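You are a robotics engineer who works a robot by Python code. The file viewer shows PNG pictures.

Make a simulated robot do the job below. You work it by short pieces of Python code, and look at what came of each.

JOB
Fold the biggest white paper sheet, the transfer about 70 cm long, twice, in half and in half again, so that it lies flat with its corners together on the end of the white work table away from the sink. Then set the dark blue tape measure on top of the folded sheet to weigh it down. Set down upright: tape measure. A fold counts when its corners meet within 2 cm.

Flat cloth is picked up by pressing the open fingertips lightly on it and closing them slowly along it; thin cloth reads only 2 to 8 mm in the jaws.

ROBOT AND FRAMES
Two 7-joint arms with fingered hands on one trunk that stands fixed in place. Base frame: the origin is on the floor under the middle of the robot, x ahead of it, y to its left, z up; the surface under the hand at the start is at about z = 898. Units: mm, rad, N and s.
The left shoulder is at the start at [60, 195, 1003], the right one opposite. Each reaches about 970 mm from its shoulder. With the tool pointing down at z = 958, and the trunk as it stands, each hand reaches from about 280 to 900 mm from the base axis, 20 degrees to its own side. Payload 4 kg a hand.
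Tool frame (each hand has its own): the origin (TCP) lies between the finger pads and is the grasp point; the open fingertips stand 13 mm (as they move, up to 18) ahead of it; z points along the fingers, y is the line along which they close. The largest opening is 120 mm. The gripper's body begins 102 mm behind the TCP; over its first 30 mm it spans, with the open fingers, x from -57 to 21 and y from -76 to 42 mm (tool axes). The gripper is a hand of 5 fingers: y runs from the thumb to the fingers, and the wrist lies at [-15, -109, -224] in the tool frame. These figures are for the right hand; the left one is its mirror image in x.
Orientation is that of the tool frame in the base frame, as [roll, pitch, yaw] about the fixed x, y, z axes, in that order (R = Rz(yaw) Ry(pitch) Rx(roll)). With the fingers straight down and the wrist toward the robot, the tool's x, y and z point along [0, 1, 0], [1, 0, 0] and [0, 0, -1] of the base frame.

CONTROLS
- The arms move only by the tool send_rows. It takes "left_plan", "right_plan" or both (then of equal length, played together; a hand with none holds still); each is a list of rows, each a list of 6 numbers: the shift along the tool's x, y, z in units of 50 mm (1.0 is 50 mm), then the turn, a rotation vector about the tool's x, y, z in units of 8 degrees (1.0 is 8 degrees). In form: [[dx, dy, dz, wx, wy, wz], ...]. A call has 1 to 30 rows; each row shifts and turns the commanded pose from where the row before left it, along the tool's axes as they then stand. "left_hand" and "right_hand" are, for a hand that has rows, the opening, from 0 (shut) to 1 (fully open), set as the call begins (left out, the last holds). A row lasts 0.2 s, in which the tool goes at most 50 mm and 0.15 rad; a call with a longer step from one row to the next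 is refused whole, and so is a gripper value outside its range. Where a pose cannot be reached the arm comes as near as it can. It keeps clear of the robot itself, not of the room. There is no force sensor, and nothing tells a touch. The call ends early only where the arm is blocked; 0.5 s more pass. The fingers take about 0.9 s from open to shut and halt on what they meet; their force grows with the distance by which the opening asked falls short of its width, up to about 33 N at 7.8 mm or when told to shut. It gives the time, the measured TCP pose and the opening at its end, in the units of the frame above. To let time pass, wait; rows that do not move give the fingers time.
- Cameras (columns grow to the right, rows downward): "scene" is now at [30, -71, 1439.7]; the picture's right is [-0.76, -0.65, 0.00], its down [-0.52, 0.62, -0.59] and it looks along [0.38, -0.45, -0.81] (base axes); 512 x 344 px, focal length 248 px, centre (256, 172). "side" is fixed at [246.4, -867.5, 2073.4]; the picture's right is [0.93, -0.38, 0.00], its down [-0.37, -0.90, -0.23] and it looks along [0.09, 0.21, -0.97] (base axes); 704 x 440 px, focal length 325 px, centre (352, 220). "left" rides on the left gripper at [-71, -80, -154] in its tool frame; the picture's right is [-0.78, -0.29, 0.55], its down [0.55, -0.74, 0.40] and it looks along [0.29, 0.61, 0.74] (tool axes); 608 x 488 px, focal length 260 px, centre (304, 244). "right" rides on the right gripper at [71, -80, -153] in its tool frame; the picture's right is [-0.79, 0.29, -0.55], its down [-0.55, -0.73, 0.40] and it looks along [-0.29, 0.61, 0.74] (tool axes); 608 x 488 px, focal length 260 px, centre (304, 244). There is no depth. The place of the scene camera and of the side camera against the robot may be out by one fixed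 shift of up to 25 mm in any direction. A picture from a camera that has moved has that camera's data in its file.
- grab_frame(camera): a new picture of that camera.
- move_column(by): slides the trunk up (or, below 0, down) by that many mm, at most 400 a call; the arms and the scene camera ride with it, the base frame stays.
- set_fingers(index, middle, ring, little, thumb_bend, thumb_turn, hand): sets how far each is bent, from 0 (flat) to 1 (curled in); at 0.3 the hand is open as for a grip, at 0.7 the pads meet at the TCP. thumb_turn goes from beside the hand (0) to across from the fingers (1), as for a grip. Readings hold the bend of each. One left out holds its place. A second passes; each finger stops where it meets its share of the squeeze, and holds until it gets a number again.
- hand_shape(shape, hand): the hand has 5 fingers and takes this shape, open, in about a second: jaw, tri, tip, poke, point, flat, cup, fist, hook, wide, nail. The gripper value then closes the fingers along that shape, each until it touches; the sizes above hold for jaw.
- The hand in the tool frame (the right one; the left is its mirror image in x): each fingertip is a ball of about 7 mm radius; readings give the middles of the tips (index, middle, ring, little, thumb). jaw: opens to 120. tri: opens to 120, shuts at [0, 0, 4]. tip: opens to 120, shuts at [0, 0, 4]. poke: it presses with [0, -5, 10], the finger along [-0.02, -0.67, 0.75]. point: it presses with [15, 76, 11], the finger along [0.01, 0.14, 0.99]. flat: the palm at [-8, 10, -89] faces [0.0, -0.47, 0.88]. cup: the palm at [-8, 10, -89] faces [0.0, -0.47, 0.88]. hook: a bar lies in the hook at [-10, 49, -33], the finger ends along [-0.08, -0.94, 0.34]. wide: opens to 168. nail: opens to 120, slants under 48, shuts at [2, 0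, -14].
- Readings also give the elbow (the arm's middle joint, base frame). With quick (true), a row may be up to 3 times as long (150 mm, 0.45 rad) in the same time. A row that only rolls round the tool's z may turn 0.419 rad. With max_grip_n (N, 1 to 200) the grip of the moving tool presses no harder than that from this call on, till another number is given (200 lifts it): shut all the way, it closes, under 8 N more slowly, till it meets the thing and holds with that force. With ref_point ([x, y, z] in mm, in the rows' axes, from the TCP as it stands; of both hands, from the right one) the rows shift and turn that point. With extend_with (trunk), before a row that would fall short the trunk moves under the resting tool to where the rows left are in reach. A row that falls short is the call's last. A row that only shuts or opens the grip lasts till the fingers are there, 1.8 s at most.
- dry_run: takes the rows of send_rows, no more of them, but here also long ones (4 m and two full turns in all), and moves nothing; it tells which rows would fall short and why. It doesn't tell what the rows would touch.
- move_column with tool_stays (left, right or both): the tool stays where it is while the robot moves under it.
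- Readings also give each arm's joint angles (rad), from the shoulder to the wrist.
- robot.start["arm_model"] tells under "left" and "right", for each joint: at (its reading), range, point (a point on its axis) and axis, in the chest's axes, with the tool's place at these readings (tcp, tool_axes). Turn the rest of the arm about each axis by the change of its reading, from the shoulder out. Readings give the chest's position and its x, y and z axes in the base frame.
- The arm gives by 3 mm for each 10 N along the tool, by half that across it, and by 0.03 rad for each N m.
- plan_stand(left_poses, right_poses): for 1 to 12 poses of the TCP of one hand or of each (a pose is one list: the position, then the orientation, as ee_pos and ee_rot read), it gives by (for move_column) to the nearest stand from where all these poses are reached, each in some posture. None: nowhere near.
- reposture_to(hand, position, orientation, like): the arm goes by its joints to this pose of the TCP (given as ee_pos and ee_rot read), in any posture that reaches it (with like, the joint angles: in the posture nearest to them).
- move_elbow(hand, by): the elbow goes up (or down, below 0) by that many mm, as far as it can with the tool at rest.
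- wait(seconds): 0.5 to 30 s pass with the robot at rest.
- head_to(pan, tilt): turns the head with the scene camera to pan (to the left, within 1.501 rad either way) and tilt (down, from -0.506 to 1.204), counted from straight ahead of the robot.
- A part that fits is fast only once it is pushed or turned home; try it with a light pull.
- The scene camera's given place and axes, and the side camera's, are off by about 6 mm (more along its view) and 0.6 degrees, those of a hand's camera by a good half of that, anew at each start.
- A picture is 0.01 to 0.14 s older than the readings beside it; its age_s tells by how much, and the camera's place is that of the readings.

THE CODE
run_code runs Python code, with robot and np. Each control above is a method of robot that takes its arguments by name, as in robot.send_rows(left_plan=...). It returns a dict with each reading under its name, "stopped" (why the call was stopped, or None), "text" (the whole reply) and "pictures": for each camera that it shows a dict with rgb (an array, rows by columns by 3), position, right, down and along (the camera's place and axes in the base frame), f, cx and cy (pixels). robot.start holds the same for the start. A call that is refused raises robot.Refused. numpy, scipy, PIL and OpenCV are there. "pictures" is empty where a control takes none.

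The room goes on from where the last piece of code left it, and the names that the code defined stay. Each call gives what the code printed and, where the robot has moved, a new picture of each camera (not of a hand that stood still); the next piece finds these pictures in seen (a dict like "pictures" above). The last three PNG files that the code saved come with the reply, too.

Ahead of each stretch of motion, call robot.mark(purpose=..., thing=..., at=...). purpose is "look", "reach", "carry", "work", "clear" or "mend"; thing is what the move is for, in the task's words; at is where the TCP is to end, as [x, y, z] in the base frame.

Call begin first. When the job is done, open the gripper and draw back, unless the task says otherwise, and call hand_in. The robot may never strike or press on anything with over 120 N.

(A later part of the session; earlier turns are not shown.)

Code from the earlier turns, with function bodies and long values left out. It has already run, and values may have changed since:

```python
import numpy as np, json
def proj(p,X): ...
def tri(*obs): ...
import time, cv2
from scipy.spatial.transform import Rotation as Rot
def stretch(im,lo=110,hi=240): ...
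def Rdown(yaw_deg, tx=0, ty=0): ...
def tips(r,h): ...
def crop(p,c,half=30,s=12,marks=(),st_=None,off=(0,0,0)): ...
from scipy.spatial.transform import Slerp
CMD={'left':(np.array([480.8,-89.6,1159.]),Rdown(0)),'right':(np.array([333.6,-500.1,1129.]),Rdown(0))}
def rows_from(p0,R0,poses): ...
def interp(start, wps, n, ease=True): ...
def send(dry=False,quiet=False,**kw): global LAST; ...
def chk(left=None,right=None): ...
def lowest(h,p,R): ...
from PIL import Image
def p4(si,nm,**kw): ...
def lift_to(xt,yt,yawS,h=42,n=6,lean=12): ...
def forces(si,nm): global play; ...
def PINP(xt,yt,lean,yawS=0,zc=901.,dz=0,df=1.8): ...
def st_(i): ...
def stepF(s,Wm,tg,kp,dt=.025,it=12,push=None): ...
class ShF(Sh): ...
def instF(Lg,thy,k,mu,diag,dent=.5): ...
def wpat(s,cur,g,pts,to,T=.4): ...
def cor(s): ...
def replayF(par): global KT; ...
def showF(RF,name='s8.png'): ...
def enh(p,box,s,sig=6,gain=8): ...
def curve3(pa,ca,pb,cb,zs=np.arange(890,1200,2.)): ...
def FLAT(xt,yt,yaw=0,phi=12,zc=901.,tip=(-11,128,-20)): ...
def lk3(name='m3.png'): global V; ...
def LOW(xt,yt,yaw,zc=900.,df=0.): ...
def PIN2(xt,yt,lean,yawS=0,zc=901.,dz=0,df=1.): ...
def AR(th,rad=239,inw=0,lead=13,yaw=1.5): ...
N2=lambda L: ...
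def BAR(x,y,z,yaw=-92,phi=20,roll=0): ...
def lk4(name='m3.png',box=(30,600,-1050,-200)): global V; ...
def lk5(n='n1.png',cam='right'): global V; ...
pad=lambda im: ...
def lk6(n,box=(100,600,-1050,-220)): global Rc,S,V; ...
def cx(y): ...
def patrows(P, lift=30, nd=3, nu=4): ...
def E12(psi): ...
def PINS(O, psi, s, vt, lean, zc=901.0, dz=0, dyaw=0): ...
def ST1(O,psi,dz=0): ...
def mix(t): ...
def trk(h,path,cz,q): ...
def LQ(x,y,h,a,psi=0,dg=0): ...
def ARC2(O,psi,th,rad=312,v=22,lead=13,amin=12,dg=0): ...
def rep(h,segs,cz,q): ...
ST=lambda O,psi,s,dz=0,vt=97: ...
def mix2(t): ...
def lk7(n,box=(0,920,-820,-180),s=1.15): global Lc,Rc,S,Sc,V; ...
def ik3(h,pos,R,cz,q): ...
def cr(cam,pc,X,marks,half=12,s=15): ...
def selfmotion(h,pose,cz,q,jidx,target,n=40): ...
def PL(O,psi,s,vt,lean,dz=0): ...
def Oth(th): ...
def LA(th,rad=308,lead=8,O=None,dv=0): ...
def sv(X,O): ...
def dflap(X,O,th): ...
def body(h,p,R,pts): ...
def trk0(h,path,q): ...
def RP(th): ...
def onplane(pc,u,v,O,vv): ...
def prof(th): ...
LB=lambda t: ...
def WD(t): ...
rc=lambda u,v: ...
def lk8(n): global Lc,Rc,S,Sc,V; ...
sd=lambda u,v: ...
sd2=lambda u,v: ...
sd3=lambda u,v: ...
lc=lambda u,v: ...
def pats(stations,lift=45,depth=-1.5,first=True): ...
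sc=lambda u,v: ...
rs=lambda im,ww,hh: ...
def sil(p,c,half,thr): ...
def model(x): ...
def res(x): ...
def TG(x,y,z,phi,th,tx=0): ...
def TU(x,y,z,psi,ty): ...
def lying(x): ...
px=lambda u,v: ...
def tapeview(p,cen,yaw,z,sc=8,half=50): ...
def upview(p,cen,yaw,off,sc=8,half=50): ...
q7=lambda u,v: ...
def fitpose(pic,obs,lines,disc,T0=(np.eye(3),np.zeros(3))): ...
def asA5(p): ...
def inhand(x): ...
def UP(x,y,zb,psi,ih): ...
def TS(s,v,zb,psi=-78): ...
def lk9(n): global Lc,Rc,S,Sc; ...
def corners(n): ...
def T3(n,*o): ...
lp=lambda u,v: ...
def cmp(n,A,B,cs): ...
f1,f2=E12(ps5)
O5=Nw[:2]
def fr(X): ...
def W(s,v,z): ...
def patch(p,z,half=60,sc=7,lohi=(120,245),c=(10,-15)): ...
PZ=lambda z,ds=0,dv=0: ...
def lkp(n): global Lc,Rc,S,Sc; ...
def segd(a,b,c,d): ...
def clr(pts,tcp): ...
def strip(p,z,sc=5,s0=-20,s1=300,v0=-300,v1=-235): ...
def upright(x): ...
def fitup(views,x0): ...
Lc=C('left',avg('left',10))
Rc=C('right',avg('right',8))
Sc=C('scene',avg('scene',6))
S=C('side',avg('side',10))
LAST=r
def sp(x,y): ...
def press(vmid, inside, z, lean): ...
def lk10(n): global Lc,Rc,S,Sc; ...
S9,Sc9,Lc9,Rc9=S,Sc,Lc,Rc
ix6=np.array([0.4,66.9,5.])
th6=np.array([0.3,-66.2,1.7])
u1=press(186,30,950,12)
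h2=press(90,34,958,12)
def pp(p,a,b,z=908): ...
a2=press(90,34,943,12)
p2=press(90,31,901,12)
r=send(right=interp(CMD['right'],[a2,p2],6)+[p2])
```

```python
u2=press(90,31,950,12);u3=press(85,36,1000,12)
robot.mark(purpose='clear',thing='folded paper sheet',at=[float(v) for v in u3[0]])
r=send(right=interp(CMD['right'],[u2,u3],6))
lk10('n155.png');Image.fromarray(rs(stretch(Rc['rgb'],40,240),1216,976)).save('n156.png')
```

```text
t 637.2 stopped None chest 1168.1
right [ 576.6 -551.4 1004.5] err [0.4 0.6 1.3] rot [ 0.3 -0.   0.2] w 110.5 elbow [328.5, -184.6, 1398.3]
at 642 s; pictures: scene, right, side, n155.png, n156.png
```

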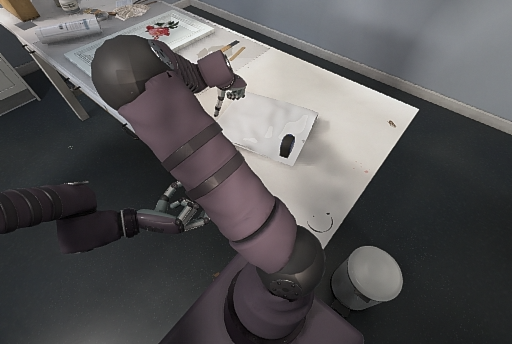

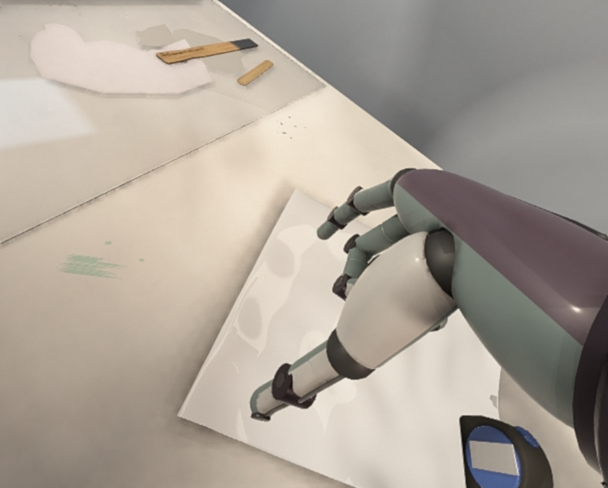

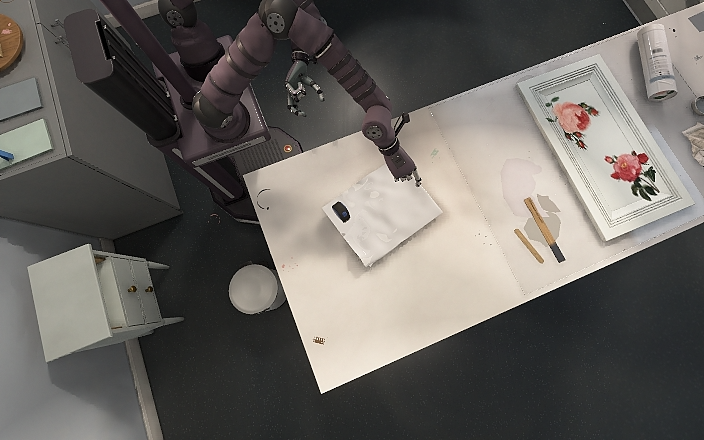

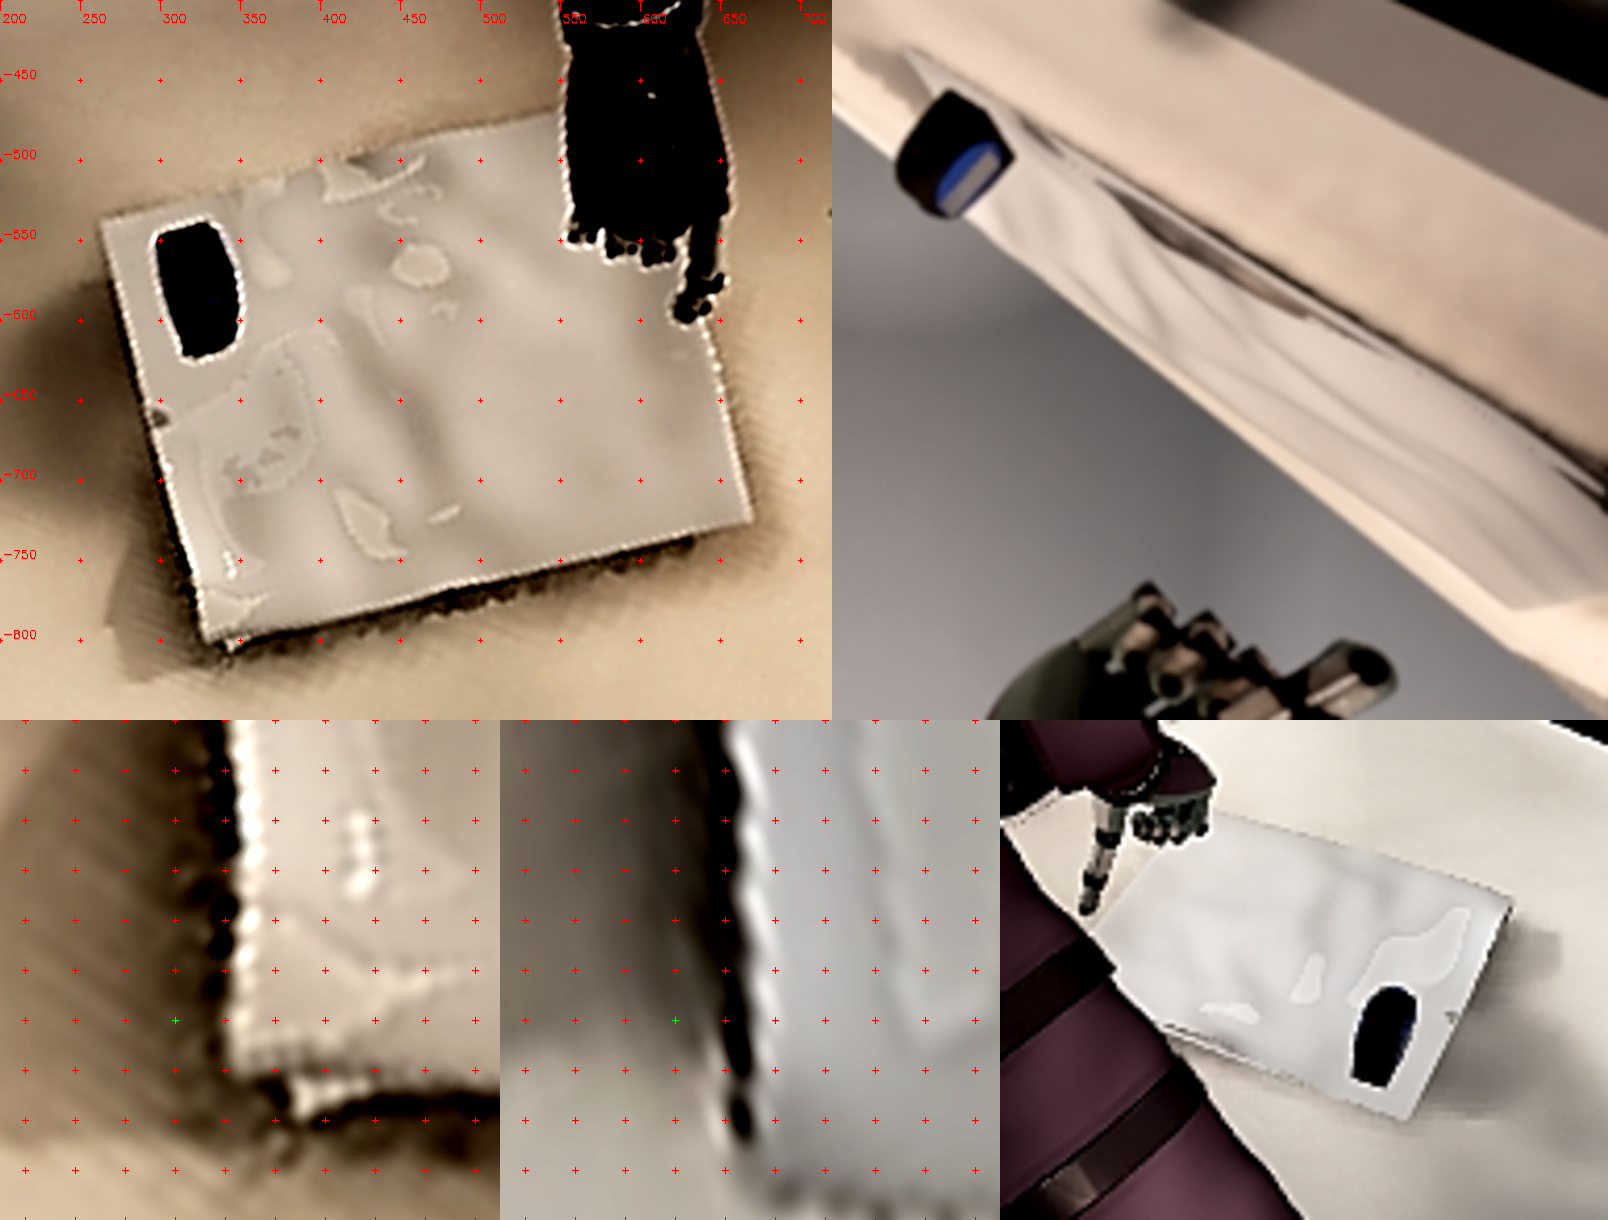

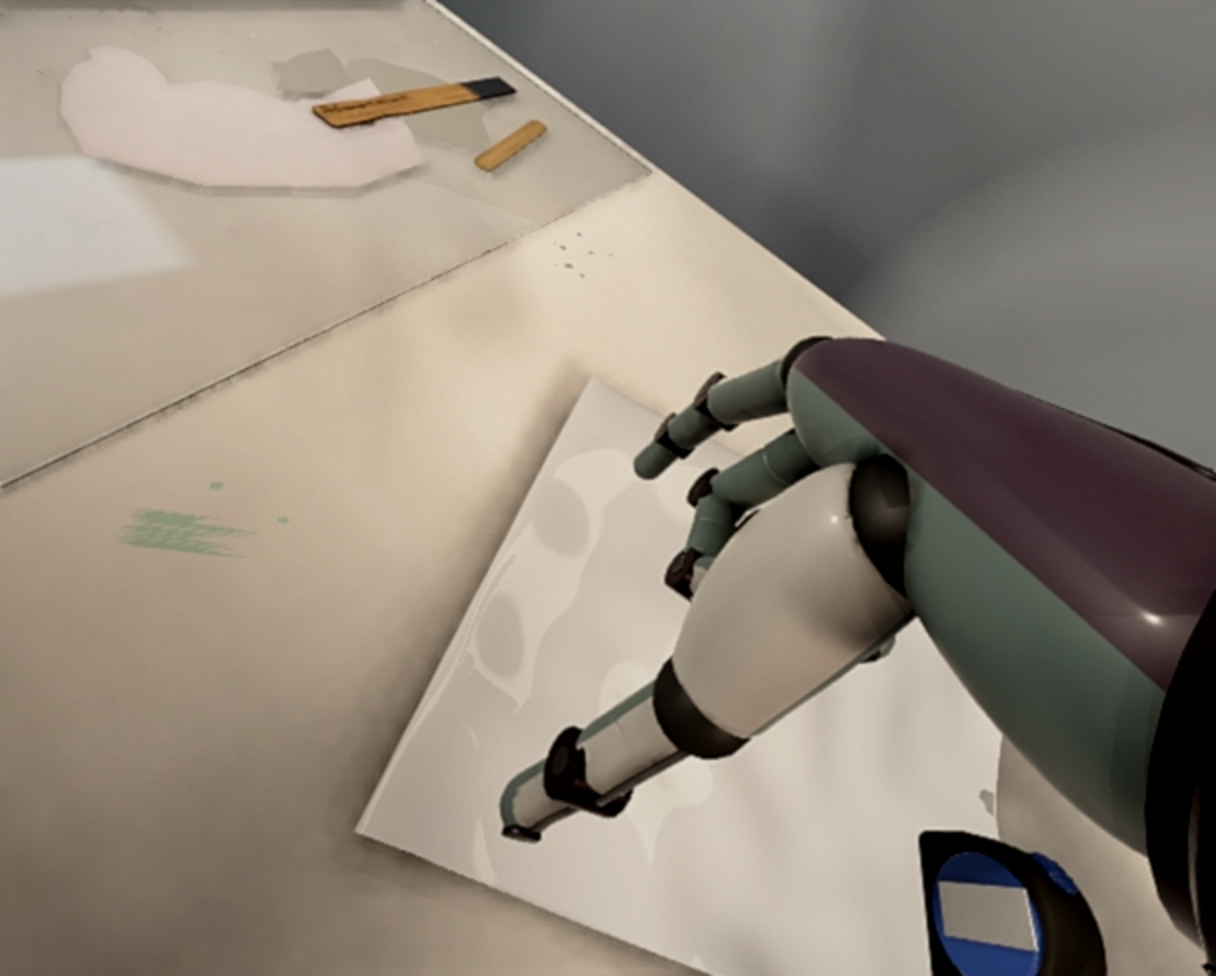

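```python
S11,Sc11,Lc11,Rc11=S,Sc,Lc,Rc
X,e=tri((S,*pp(S,11,12)),(Sc,*pp(Sc,14.5,33)));print('N',X,fr(X),e)
print('M',tri((S,*proj(S,np.array([671.5,-725,899.]))),(Rc,296,188.5)))
def strip2(p,z,s0=-20,s1=380,v0=-30,v1=70,sc=4,lohi=(120,245)):
    A,B=np.meshgrid(s0+(np.arange((s1-s0)*sc)+.5)/sc,v0+(np.arange((v1-v0)*sc)+.5)/sc);X=np.r_[O5,z]+A[...,None]*np.r_[f1,0]+B[...,None]*np.r_[f2,0]
    d=X-np.array(p['position']);w=d@np.array(p['along']);u=p['cx']+p['f']*(d@np.array(p['right']))/w-.5;v=p['cy']+p['f']*(d@np.array(p['down']))/w-.5
    im=np.ascontiguousarray(stretch(cv2.remap(p['rgb'],u.astype(np.float32),v.astype(np.float32),cv2.INTER_CUBIC),*lohi))
    for i in range(s0,s1,20):
        for j in range(v0,v1,10): cv2.drawMarker(im,(int((i-s0)*sc),int((j-v0)*sc)),(255,0,0) if j else (0,160,0),cv2.MARKER_CROSS,5,1)
        cv2.putText(im,str(i),(int((i-s0)*sc),12),0,.4,(255,0,0),1)
    return im
Image.fromarray(np.vstack([strip2(S,908),strip2(Sc,908),np.hstack([crop(Sc,(312,122),16,25,st_='auto'),crop(S,(368,262),16,25,st_='auto')])])).save('n157.png')
```

```text
N [ 327.1 -804.1  925.3] [10.4 12.5 26.3] [array([ 0.2, -0.2]), array([0.2, 0.1])]
M (array([ 662.9, -727.7,  921.8]), [array([-0., -0.]), array([-0. , -0.1])])
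at 642 s; pictures: n157.png
```

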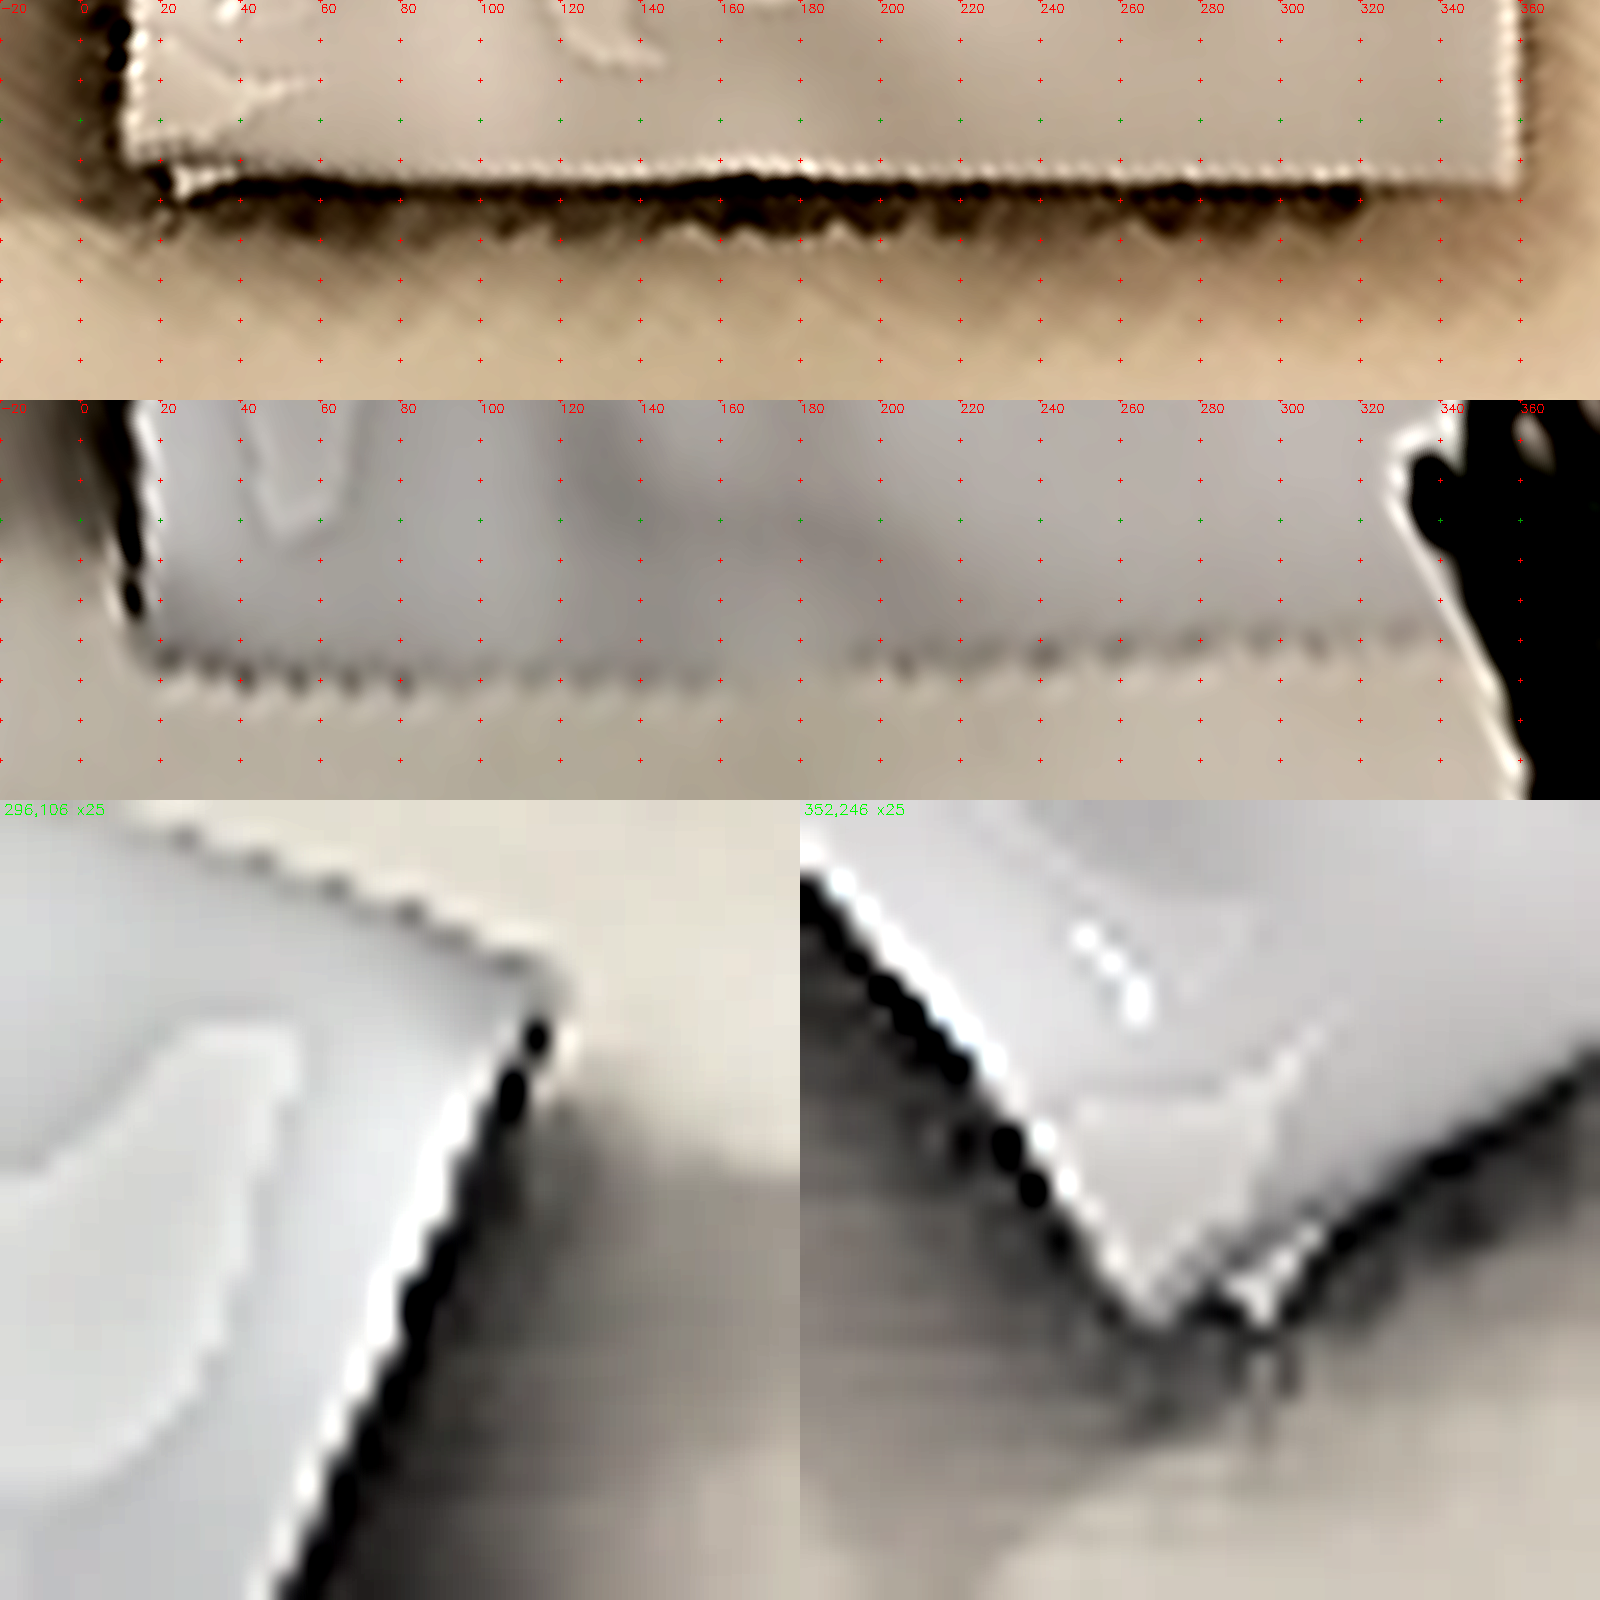

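```python
print(LAST['right_fingertips'],LAST['right_bend'],LAST['right_joint angles'])
def press1(smid,v,z,lean):
    d=(ix6-th6)/np.linalg.norm(ix6-th6);zt=np.array([0,0,1.]);zt=zt-d*(zt@d);zt/=np.linalg.norm(zt);A=np.c_[np.cross(d,zt),d,zt]
    D=np.r_[f1,0];Z=np.r_[f2*np.sin(np.radians(lean)),-np.cos(np.radians(lean))];B=np.c_[np.cross(D,Z),D,Z]
    R=B@A.T;return (W(smid,v,z)-R@(ix6+th6)/2,R)
for lean in (8,14,20):
    h=press1(116,-16,965,lean);p=press1(116,-13,901,lean)
    mid=(0.5*(CMD['right'][0]+h[0])+[0,0,18],Slerp([0,1],Rot.from_matrix([CMD['right'][1],h[1]]))(0.5).as_matrix())
    path=interp(CMD['right'],[mid,h],15)+interp(h,[p],5)
    print(lean,chk(right=path),np.abs(np.array(rows_from(*CMD['right'],path))).max(0))
```

```text
[[-0.1, 66.9, 4.3], [-9.0, -7.3, -56.1], [-24.3, -10.4, -66.5], [-37.2, -10.1, -73.4], [-0.1, -67.0, 1.4]] [0.3, 0.93, 0.95, 0.96, 0.36, 0.99] [-0.44, 0.885, -1.213, 1.745, 0.244, 0.222, 0.866]
8 every row is in reach [0.4 0.2 0.3 0.  0.1 0.9]
14 every row is in reach [0.4 0.2 0.3 0.  0.2 0.9]
20 every row is in reach [0.4 0.2 0.3 0.1 0.2 0.9]
at 645 s; pictures: scene, side
```

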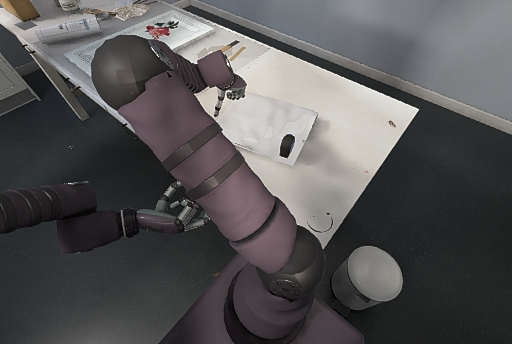

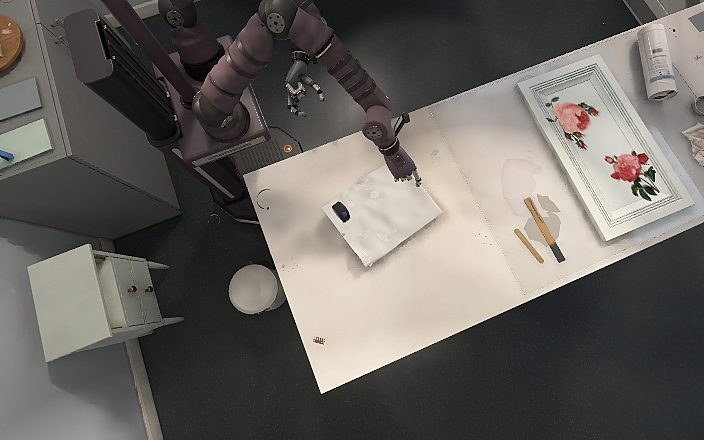

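```python
lean=8
h=press1(116,-16,965,lean);p=press1(116,-13,901,lean)
mid=(0.5*(CMD['right'][0]+h[0])+[0,0,18],Slerp([0,1],Rot.from_matrix([CMD['right'][1],h[1]]))(0.5).as_matrix())
path=interp(CMD['right'],[mid,h],15)
T_=trk('right',path+interp(h,[p],5),1168,np.array(LAST['right_joint angles']))
for i in (0,7,14,19): print(np.round(T_[i][0],2),np.round(T_[i][1],2),np.round(np.array(T_[i][2]))[[3,5,6]].tolist(),np.round(T_[i][3].min(),2))
```

```text
0.0 [-0.4  0.8 -1.2  1.8  0.2  0.2  0.8] [[325.0, -201.0, 1404.0], [480.0, -467.0, 1216.0], [503.0, -505.0, 1162.0]] 0.81
0.01 [ 0.9  0.3  0.2  1.7 -0.2  0.1 -0.2] [[160.0, -413.0, 1430.0], [369.0, -617.0, 1215.0], [412.0, -638.0, 1164.0]] 0.83
0.01 [ 1.4  0.6  0.6  1.2  0.1  0.8 -1.5] [[123.0, -496.0, 1346.0], [308.0, -763.0, 1189.0], [352.0, -760.0, 1135.0]] 0.87
0.01 [ 1.3  0.7  0.4  1.2  0.3  0.7 -1.6] [[144.0, -507.0, 1314.0], [309.0, -766.0, 1125.0], [353.0, -763.0, 1071.0]] 0.95
at 645 s; pictures: none, as the robot has not moved
```

```python
robot.mark(purpose='work',thing='first crease of the paper sheet (press it flat)',at=[float(v) for v in p[0]])
r=send(right=path,right_hand=1.0);T=tips(r,'right')[[0,4]];print([fr(t) for t in T],r['right_fingertips'],r['right_joint angles'])
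lk10('n158.png');Image.fromarray(rs(stretch(Rc['rgb'],40,240),1216,976)).save('n159.png')
```

```text
t 648.6 stopped None chest 1166.7
right [ 423.7 -750.8  968.1] err [ 1.   0.9 -0.3] rot [ 0.  -0.1  0.1] w 111.8 elbow [81.8, -507.5, 1326.9]
[array([183.7, -16.2,  66.5]), array([ 49.7, -18.7,  65.9])] [[-0.1, 66.9, 4.3], [-9.0, -7.3, -56.1], [-24.3, -10.4, -66.5], [-37.2, -10.1, -73.4], [2.2, -67.1, 1.3]] [1.606, 0.684, 0.963, 1.316, -0.23, 0.731, -1.248]
at 653 s; pictures: scene, right, side, n158.png, n159.png
```

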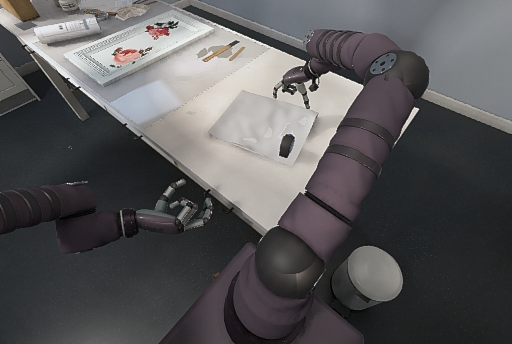

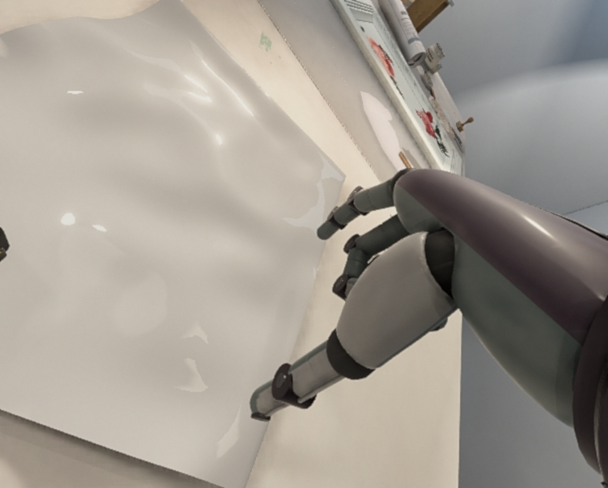

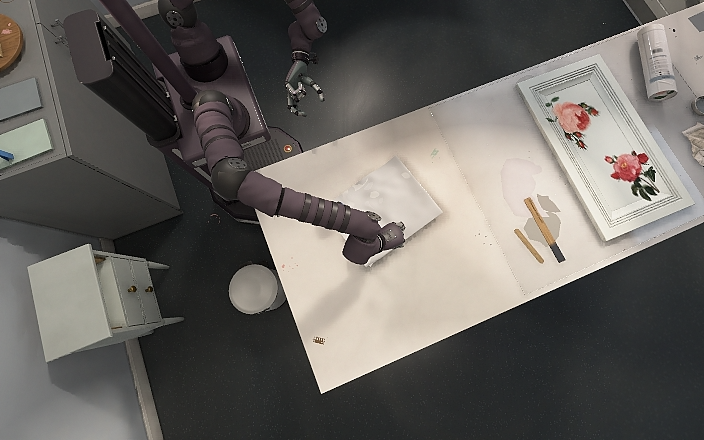

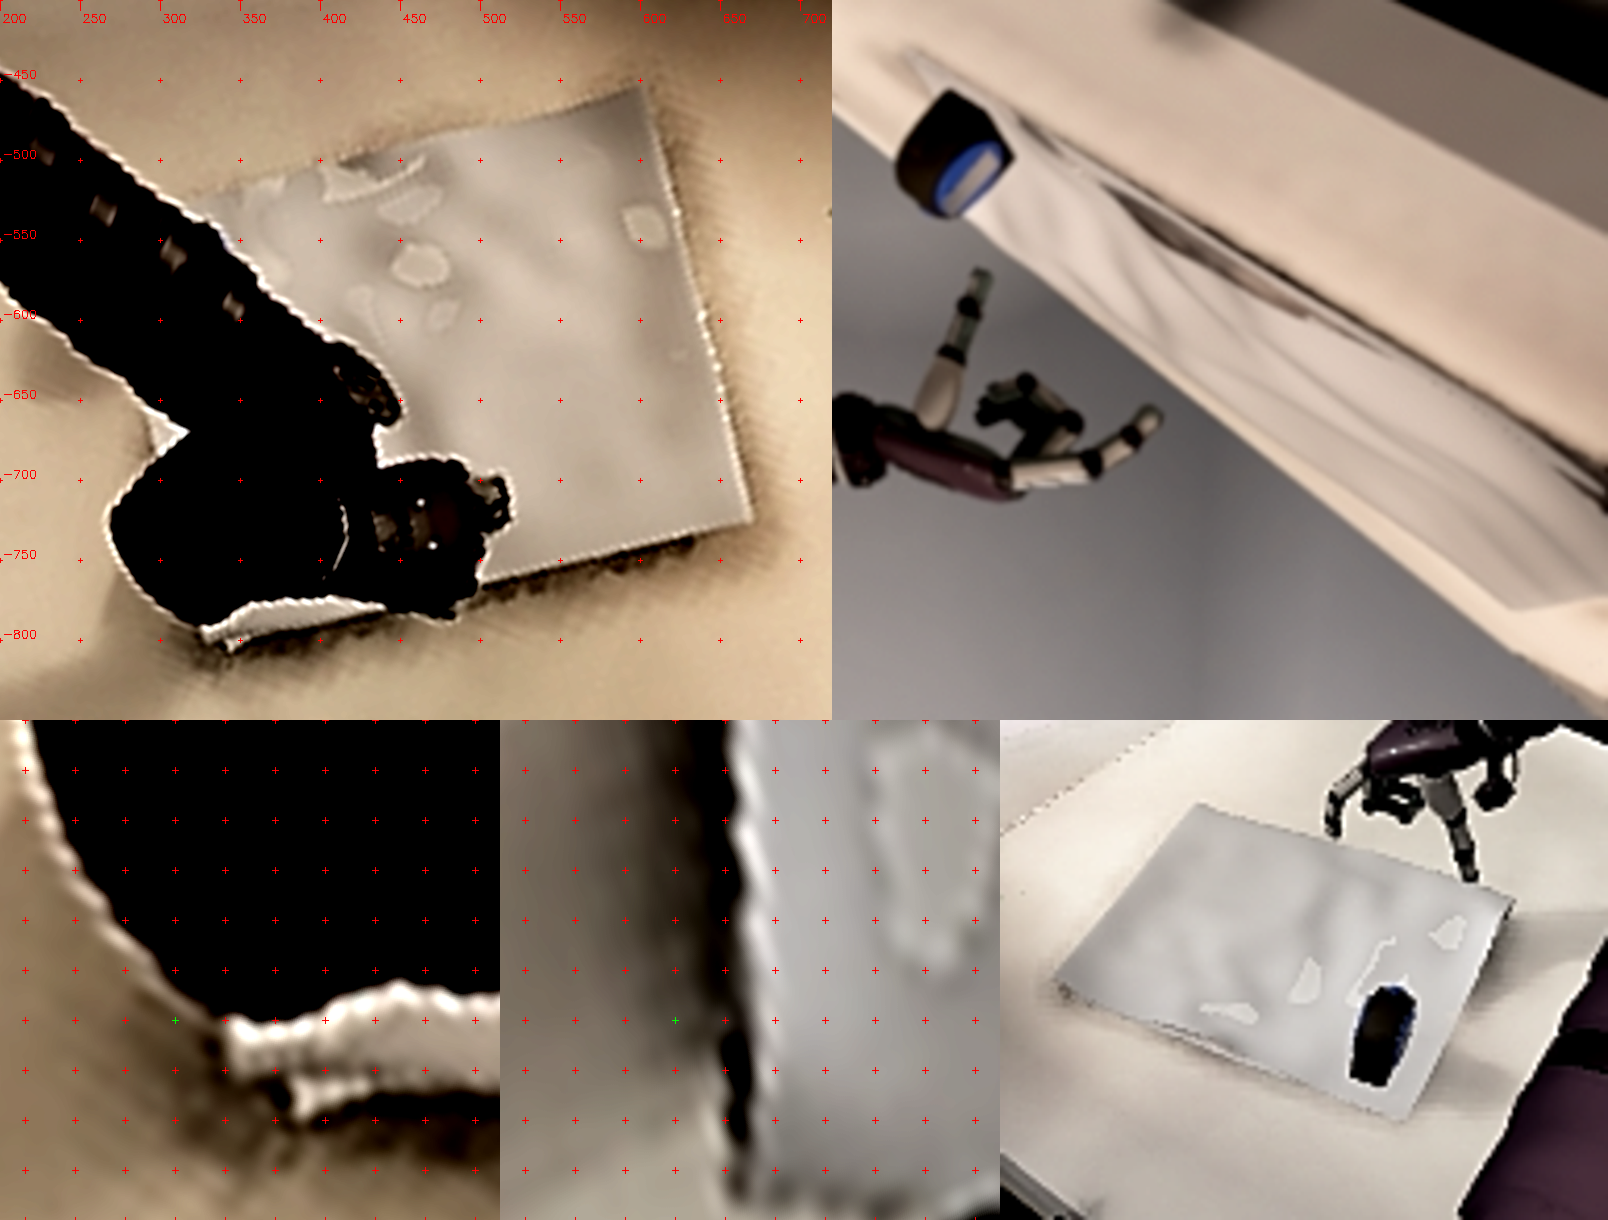

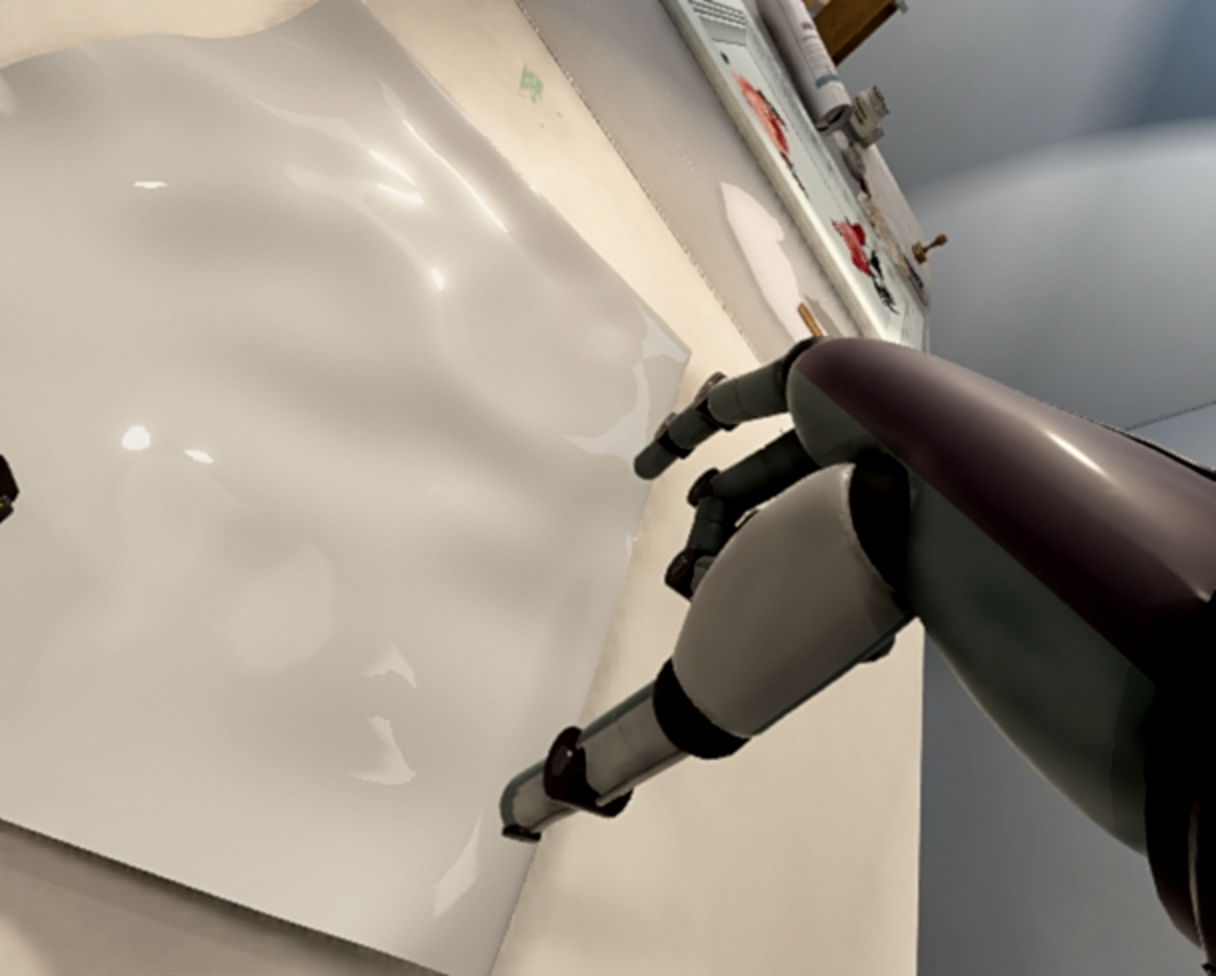

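```python
S12,Sc12,Lc12,Rc12=S,Sc,Lc,Rc
a3=press1(114,-13,938,8);p3=press1(114,-10,901,8)
r=send(right=interp(CMD['right'],[a3,p3],6)+[p3]);T=tips(r,'right')[[0,4]];print([fr(t) for t in T])
lk10('n160.png');Image.fromarray(rs(stretch(Rc['rgb'],40,240),1216,976)).save('n161.png')
```

```text
t 656.9 stopped None chest 1166.6
right [ 422.1 -757.3  910.2] err [-0.1  0.7  5.8] rot [-0.1 -0.2 -0.1] w 112.7 elbow [88.7, -525.4, 1293.4]
[array([180.4, -10.3,   8.3]), array([ 46.6, -12.5,   7.9])]
at 658 s; pictures: scene, right, side, n160.png, n161.png
```

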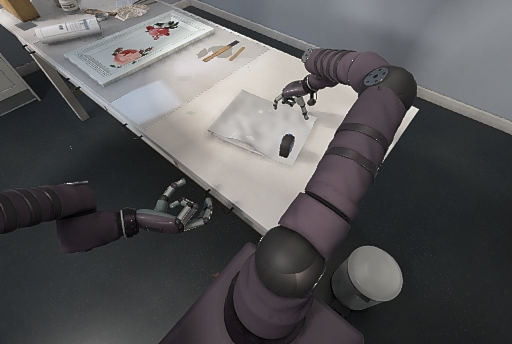

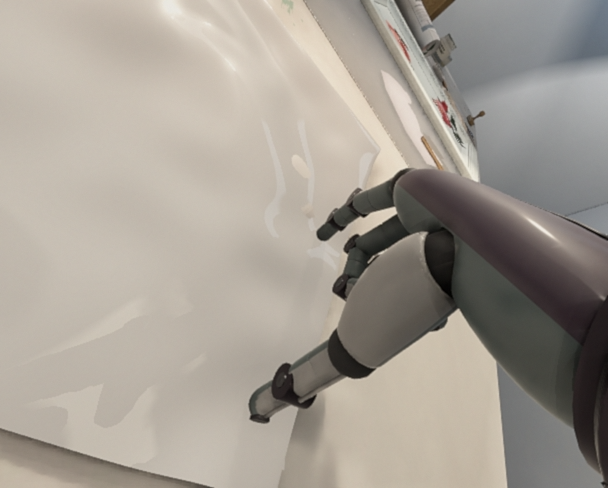

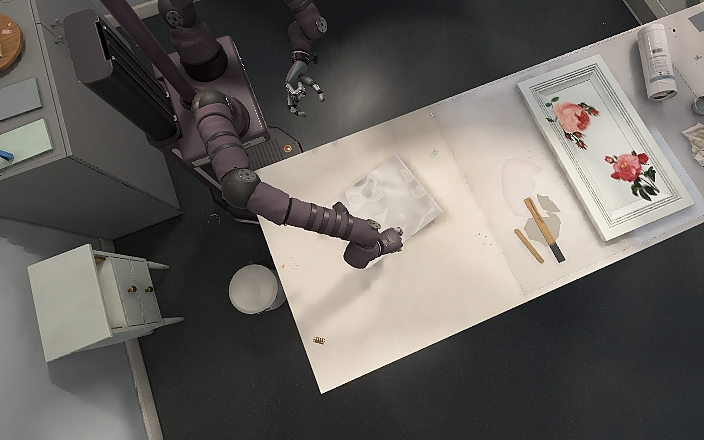

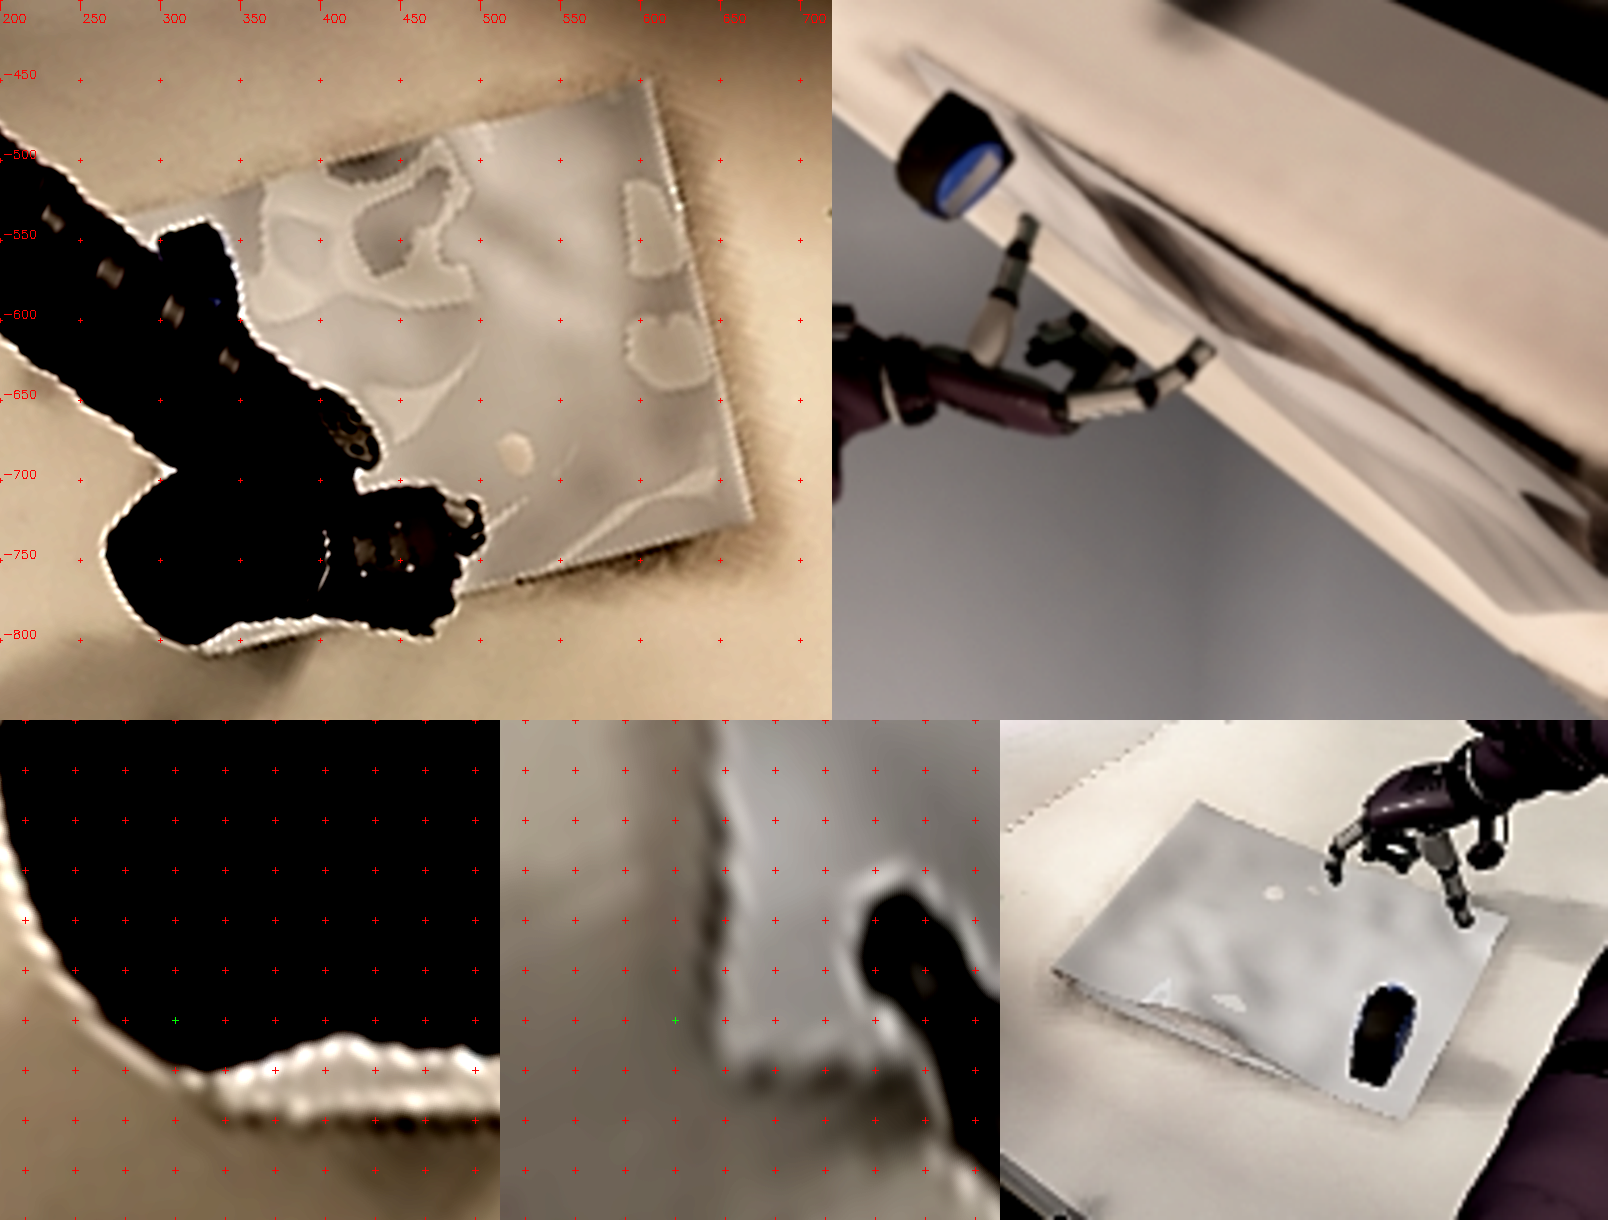

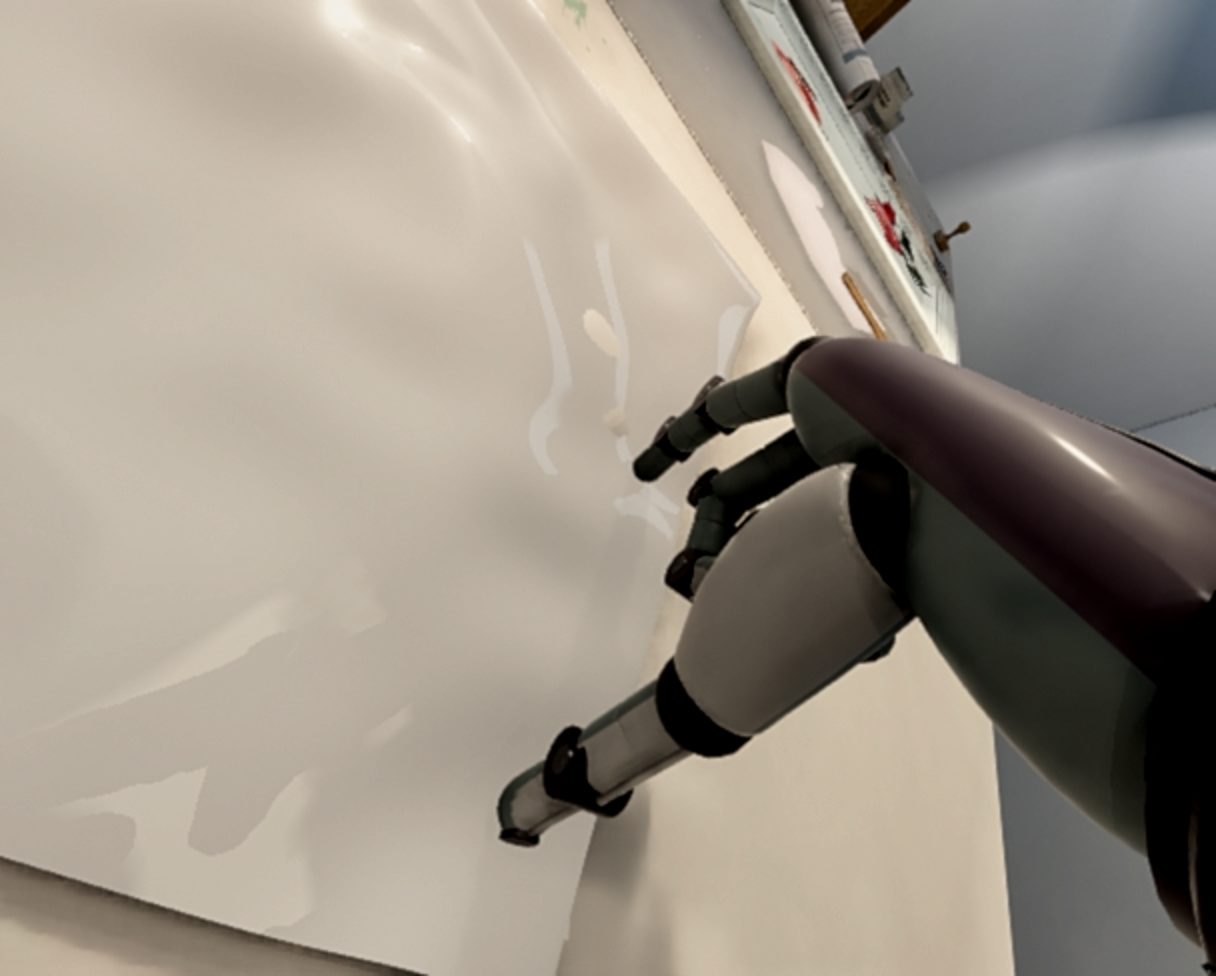

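```python
def camr(P):
    p,R=P;return dict(position=p+R@np.array([71,-80,-153.]),right=R@np.array([-.79,.29,-.55]),down=R@np.array([-.55,-.73,.40]),along=R@np.array([-.29,.61,.74]),f=260,cx=304,cy=244)
Nn=np.array([327,-804,915.]);St=np.array([263,-537,903.]);Tp=np.array([315,-587,940.])
u3=press1(114,-11,945,8)
for c in [(170,-850,1000,20,-15),(150,-830,1010,15,-20),(130,-800,1020,10,-20),(130,-780,1030,0,-20),(150,-780,1020,-10,-15)]:
    P=(np.array(c[:3],float),Rdown(c[3],c[4],0));cm=camr(P)
    path=interp(CMD['right'],[u3,press1(90,-5,1000,8),P],14)
    print(c,np.round(cm['position']),np.round(P[1][:,2],2),[np.round(proj(cm,X)) for X in (Nn,St,Tp)],round(lowest('right',*P)),chk(right=path))
```

```text
(170, -850, 1000, 20, -15) [  36. -823. 1127.] [ 0.2  0.1 -1. ] [array([286., 243.]), array([101., 108.]), array([175., 113.])] 88 every row is in reach
(150, -830, 1010, 15, -20) [   8. -794. 1126.] [ 0.3  0.1 -0.9] [array([282., 254.]), array([ 92., 134.]), array([168., 137.])] 98 every row is in reach
(130, -800, 1020, 10, -20) [  -8. -752. 1136.] [ 0.3  0.1 -0.9] [array([289., 258.]), array([100., 152.]), array([174., 151.])] 108 every row is in reach
(130, -780, 1030, 0, -20) [   2. -709. 1146.] [ 0.3  0.  -0.9] [array([278., 256.]), array([ 62., 166.]), array([145., 156.])] 118 every row is in reach
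(150, -780, 1020, -10, -15) [  47. -690. 1147.] [ 0.2 -0.  -1. ] [array([270., 238.]), array([ -7., 158.]), array([ 99., 136.])] 108 every row is in reach
at 658 s; pictures: scene, side
```

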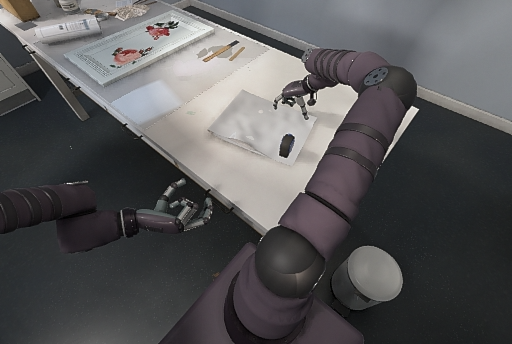

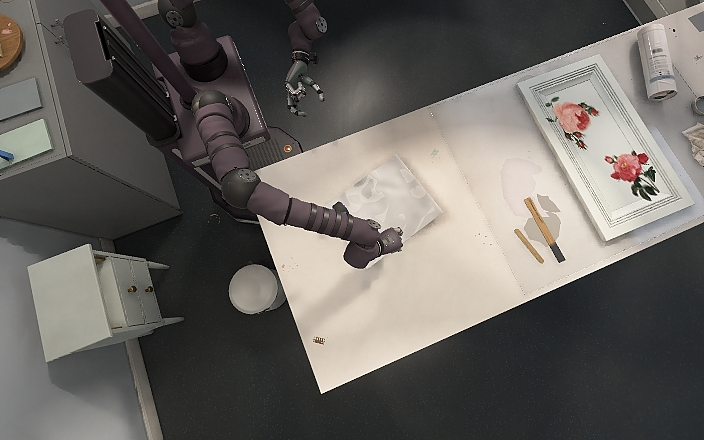

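```python
P=(np.array([160,-830,1010.]),Rdown(15,-18,0))
path=interp(CMD['right'],[u3],4)+interp(u3,[press1(85,-3,1000,8),P],11)
T_=trk('right',path,1167,np.array(LAST['right_joint angles']))
el=np.array([t[2][3] for t in T_]);print(np.round(el[[0,7,14]]),np.round(np.array(T_[-1][2])[5]),max(t[0] for t in T_),np.abs(np.array(rows_from(*CMD['right'],path))).max(0))
if el[:,0].min()>-250 and el[:,2].min()>1100:
    robot.mark(purpose='clear',thing='folded paper sheet and tape measure',at=[160,-830,1010])
    r=send(right=path,right_hand=1.0)
    lk10('n162.png');Image.fromarray(rs(stretch(Rc['rgb'],40,240)[0:330,40:400],1440,1320)).save('n163.png')
```

```text
[[  97. -522. 1298.]
 [ 106. -496. 1350.]
 [  24. -537. 1253.]] [  -3. -889. 1189.] 0.08195592125752188 [0.1 0.7 0.5 0.3 0.1 0. ]
t 661.5 stopped None chest 1165.9
right [ 159.7 -830.5 1010.3] err [-0.3 -0.5  0.3] rot [ 0.  -0.1  0.2] w 119.7 elbow [-22.0, -526.3, 1252.6]
at 662 s; pictures: scene, right, side, n162.png, n163.png
```

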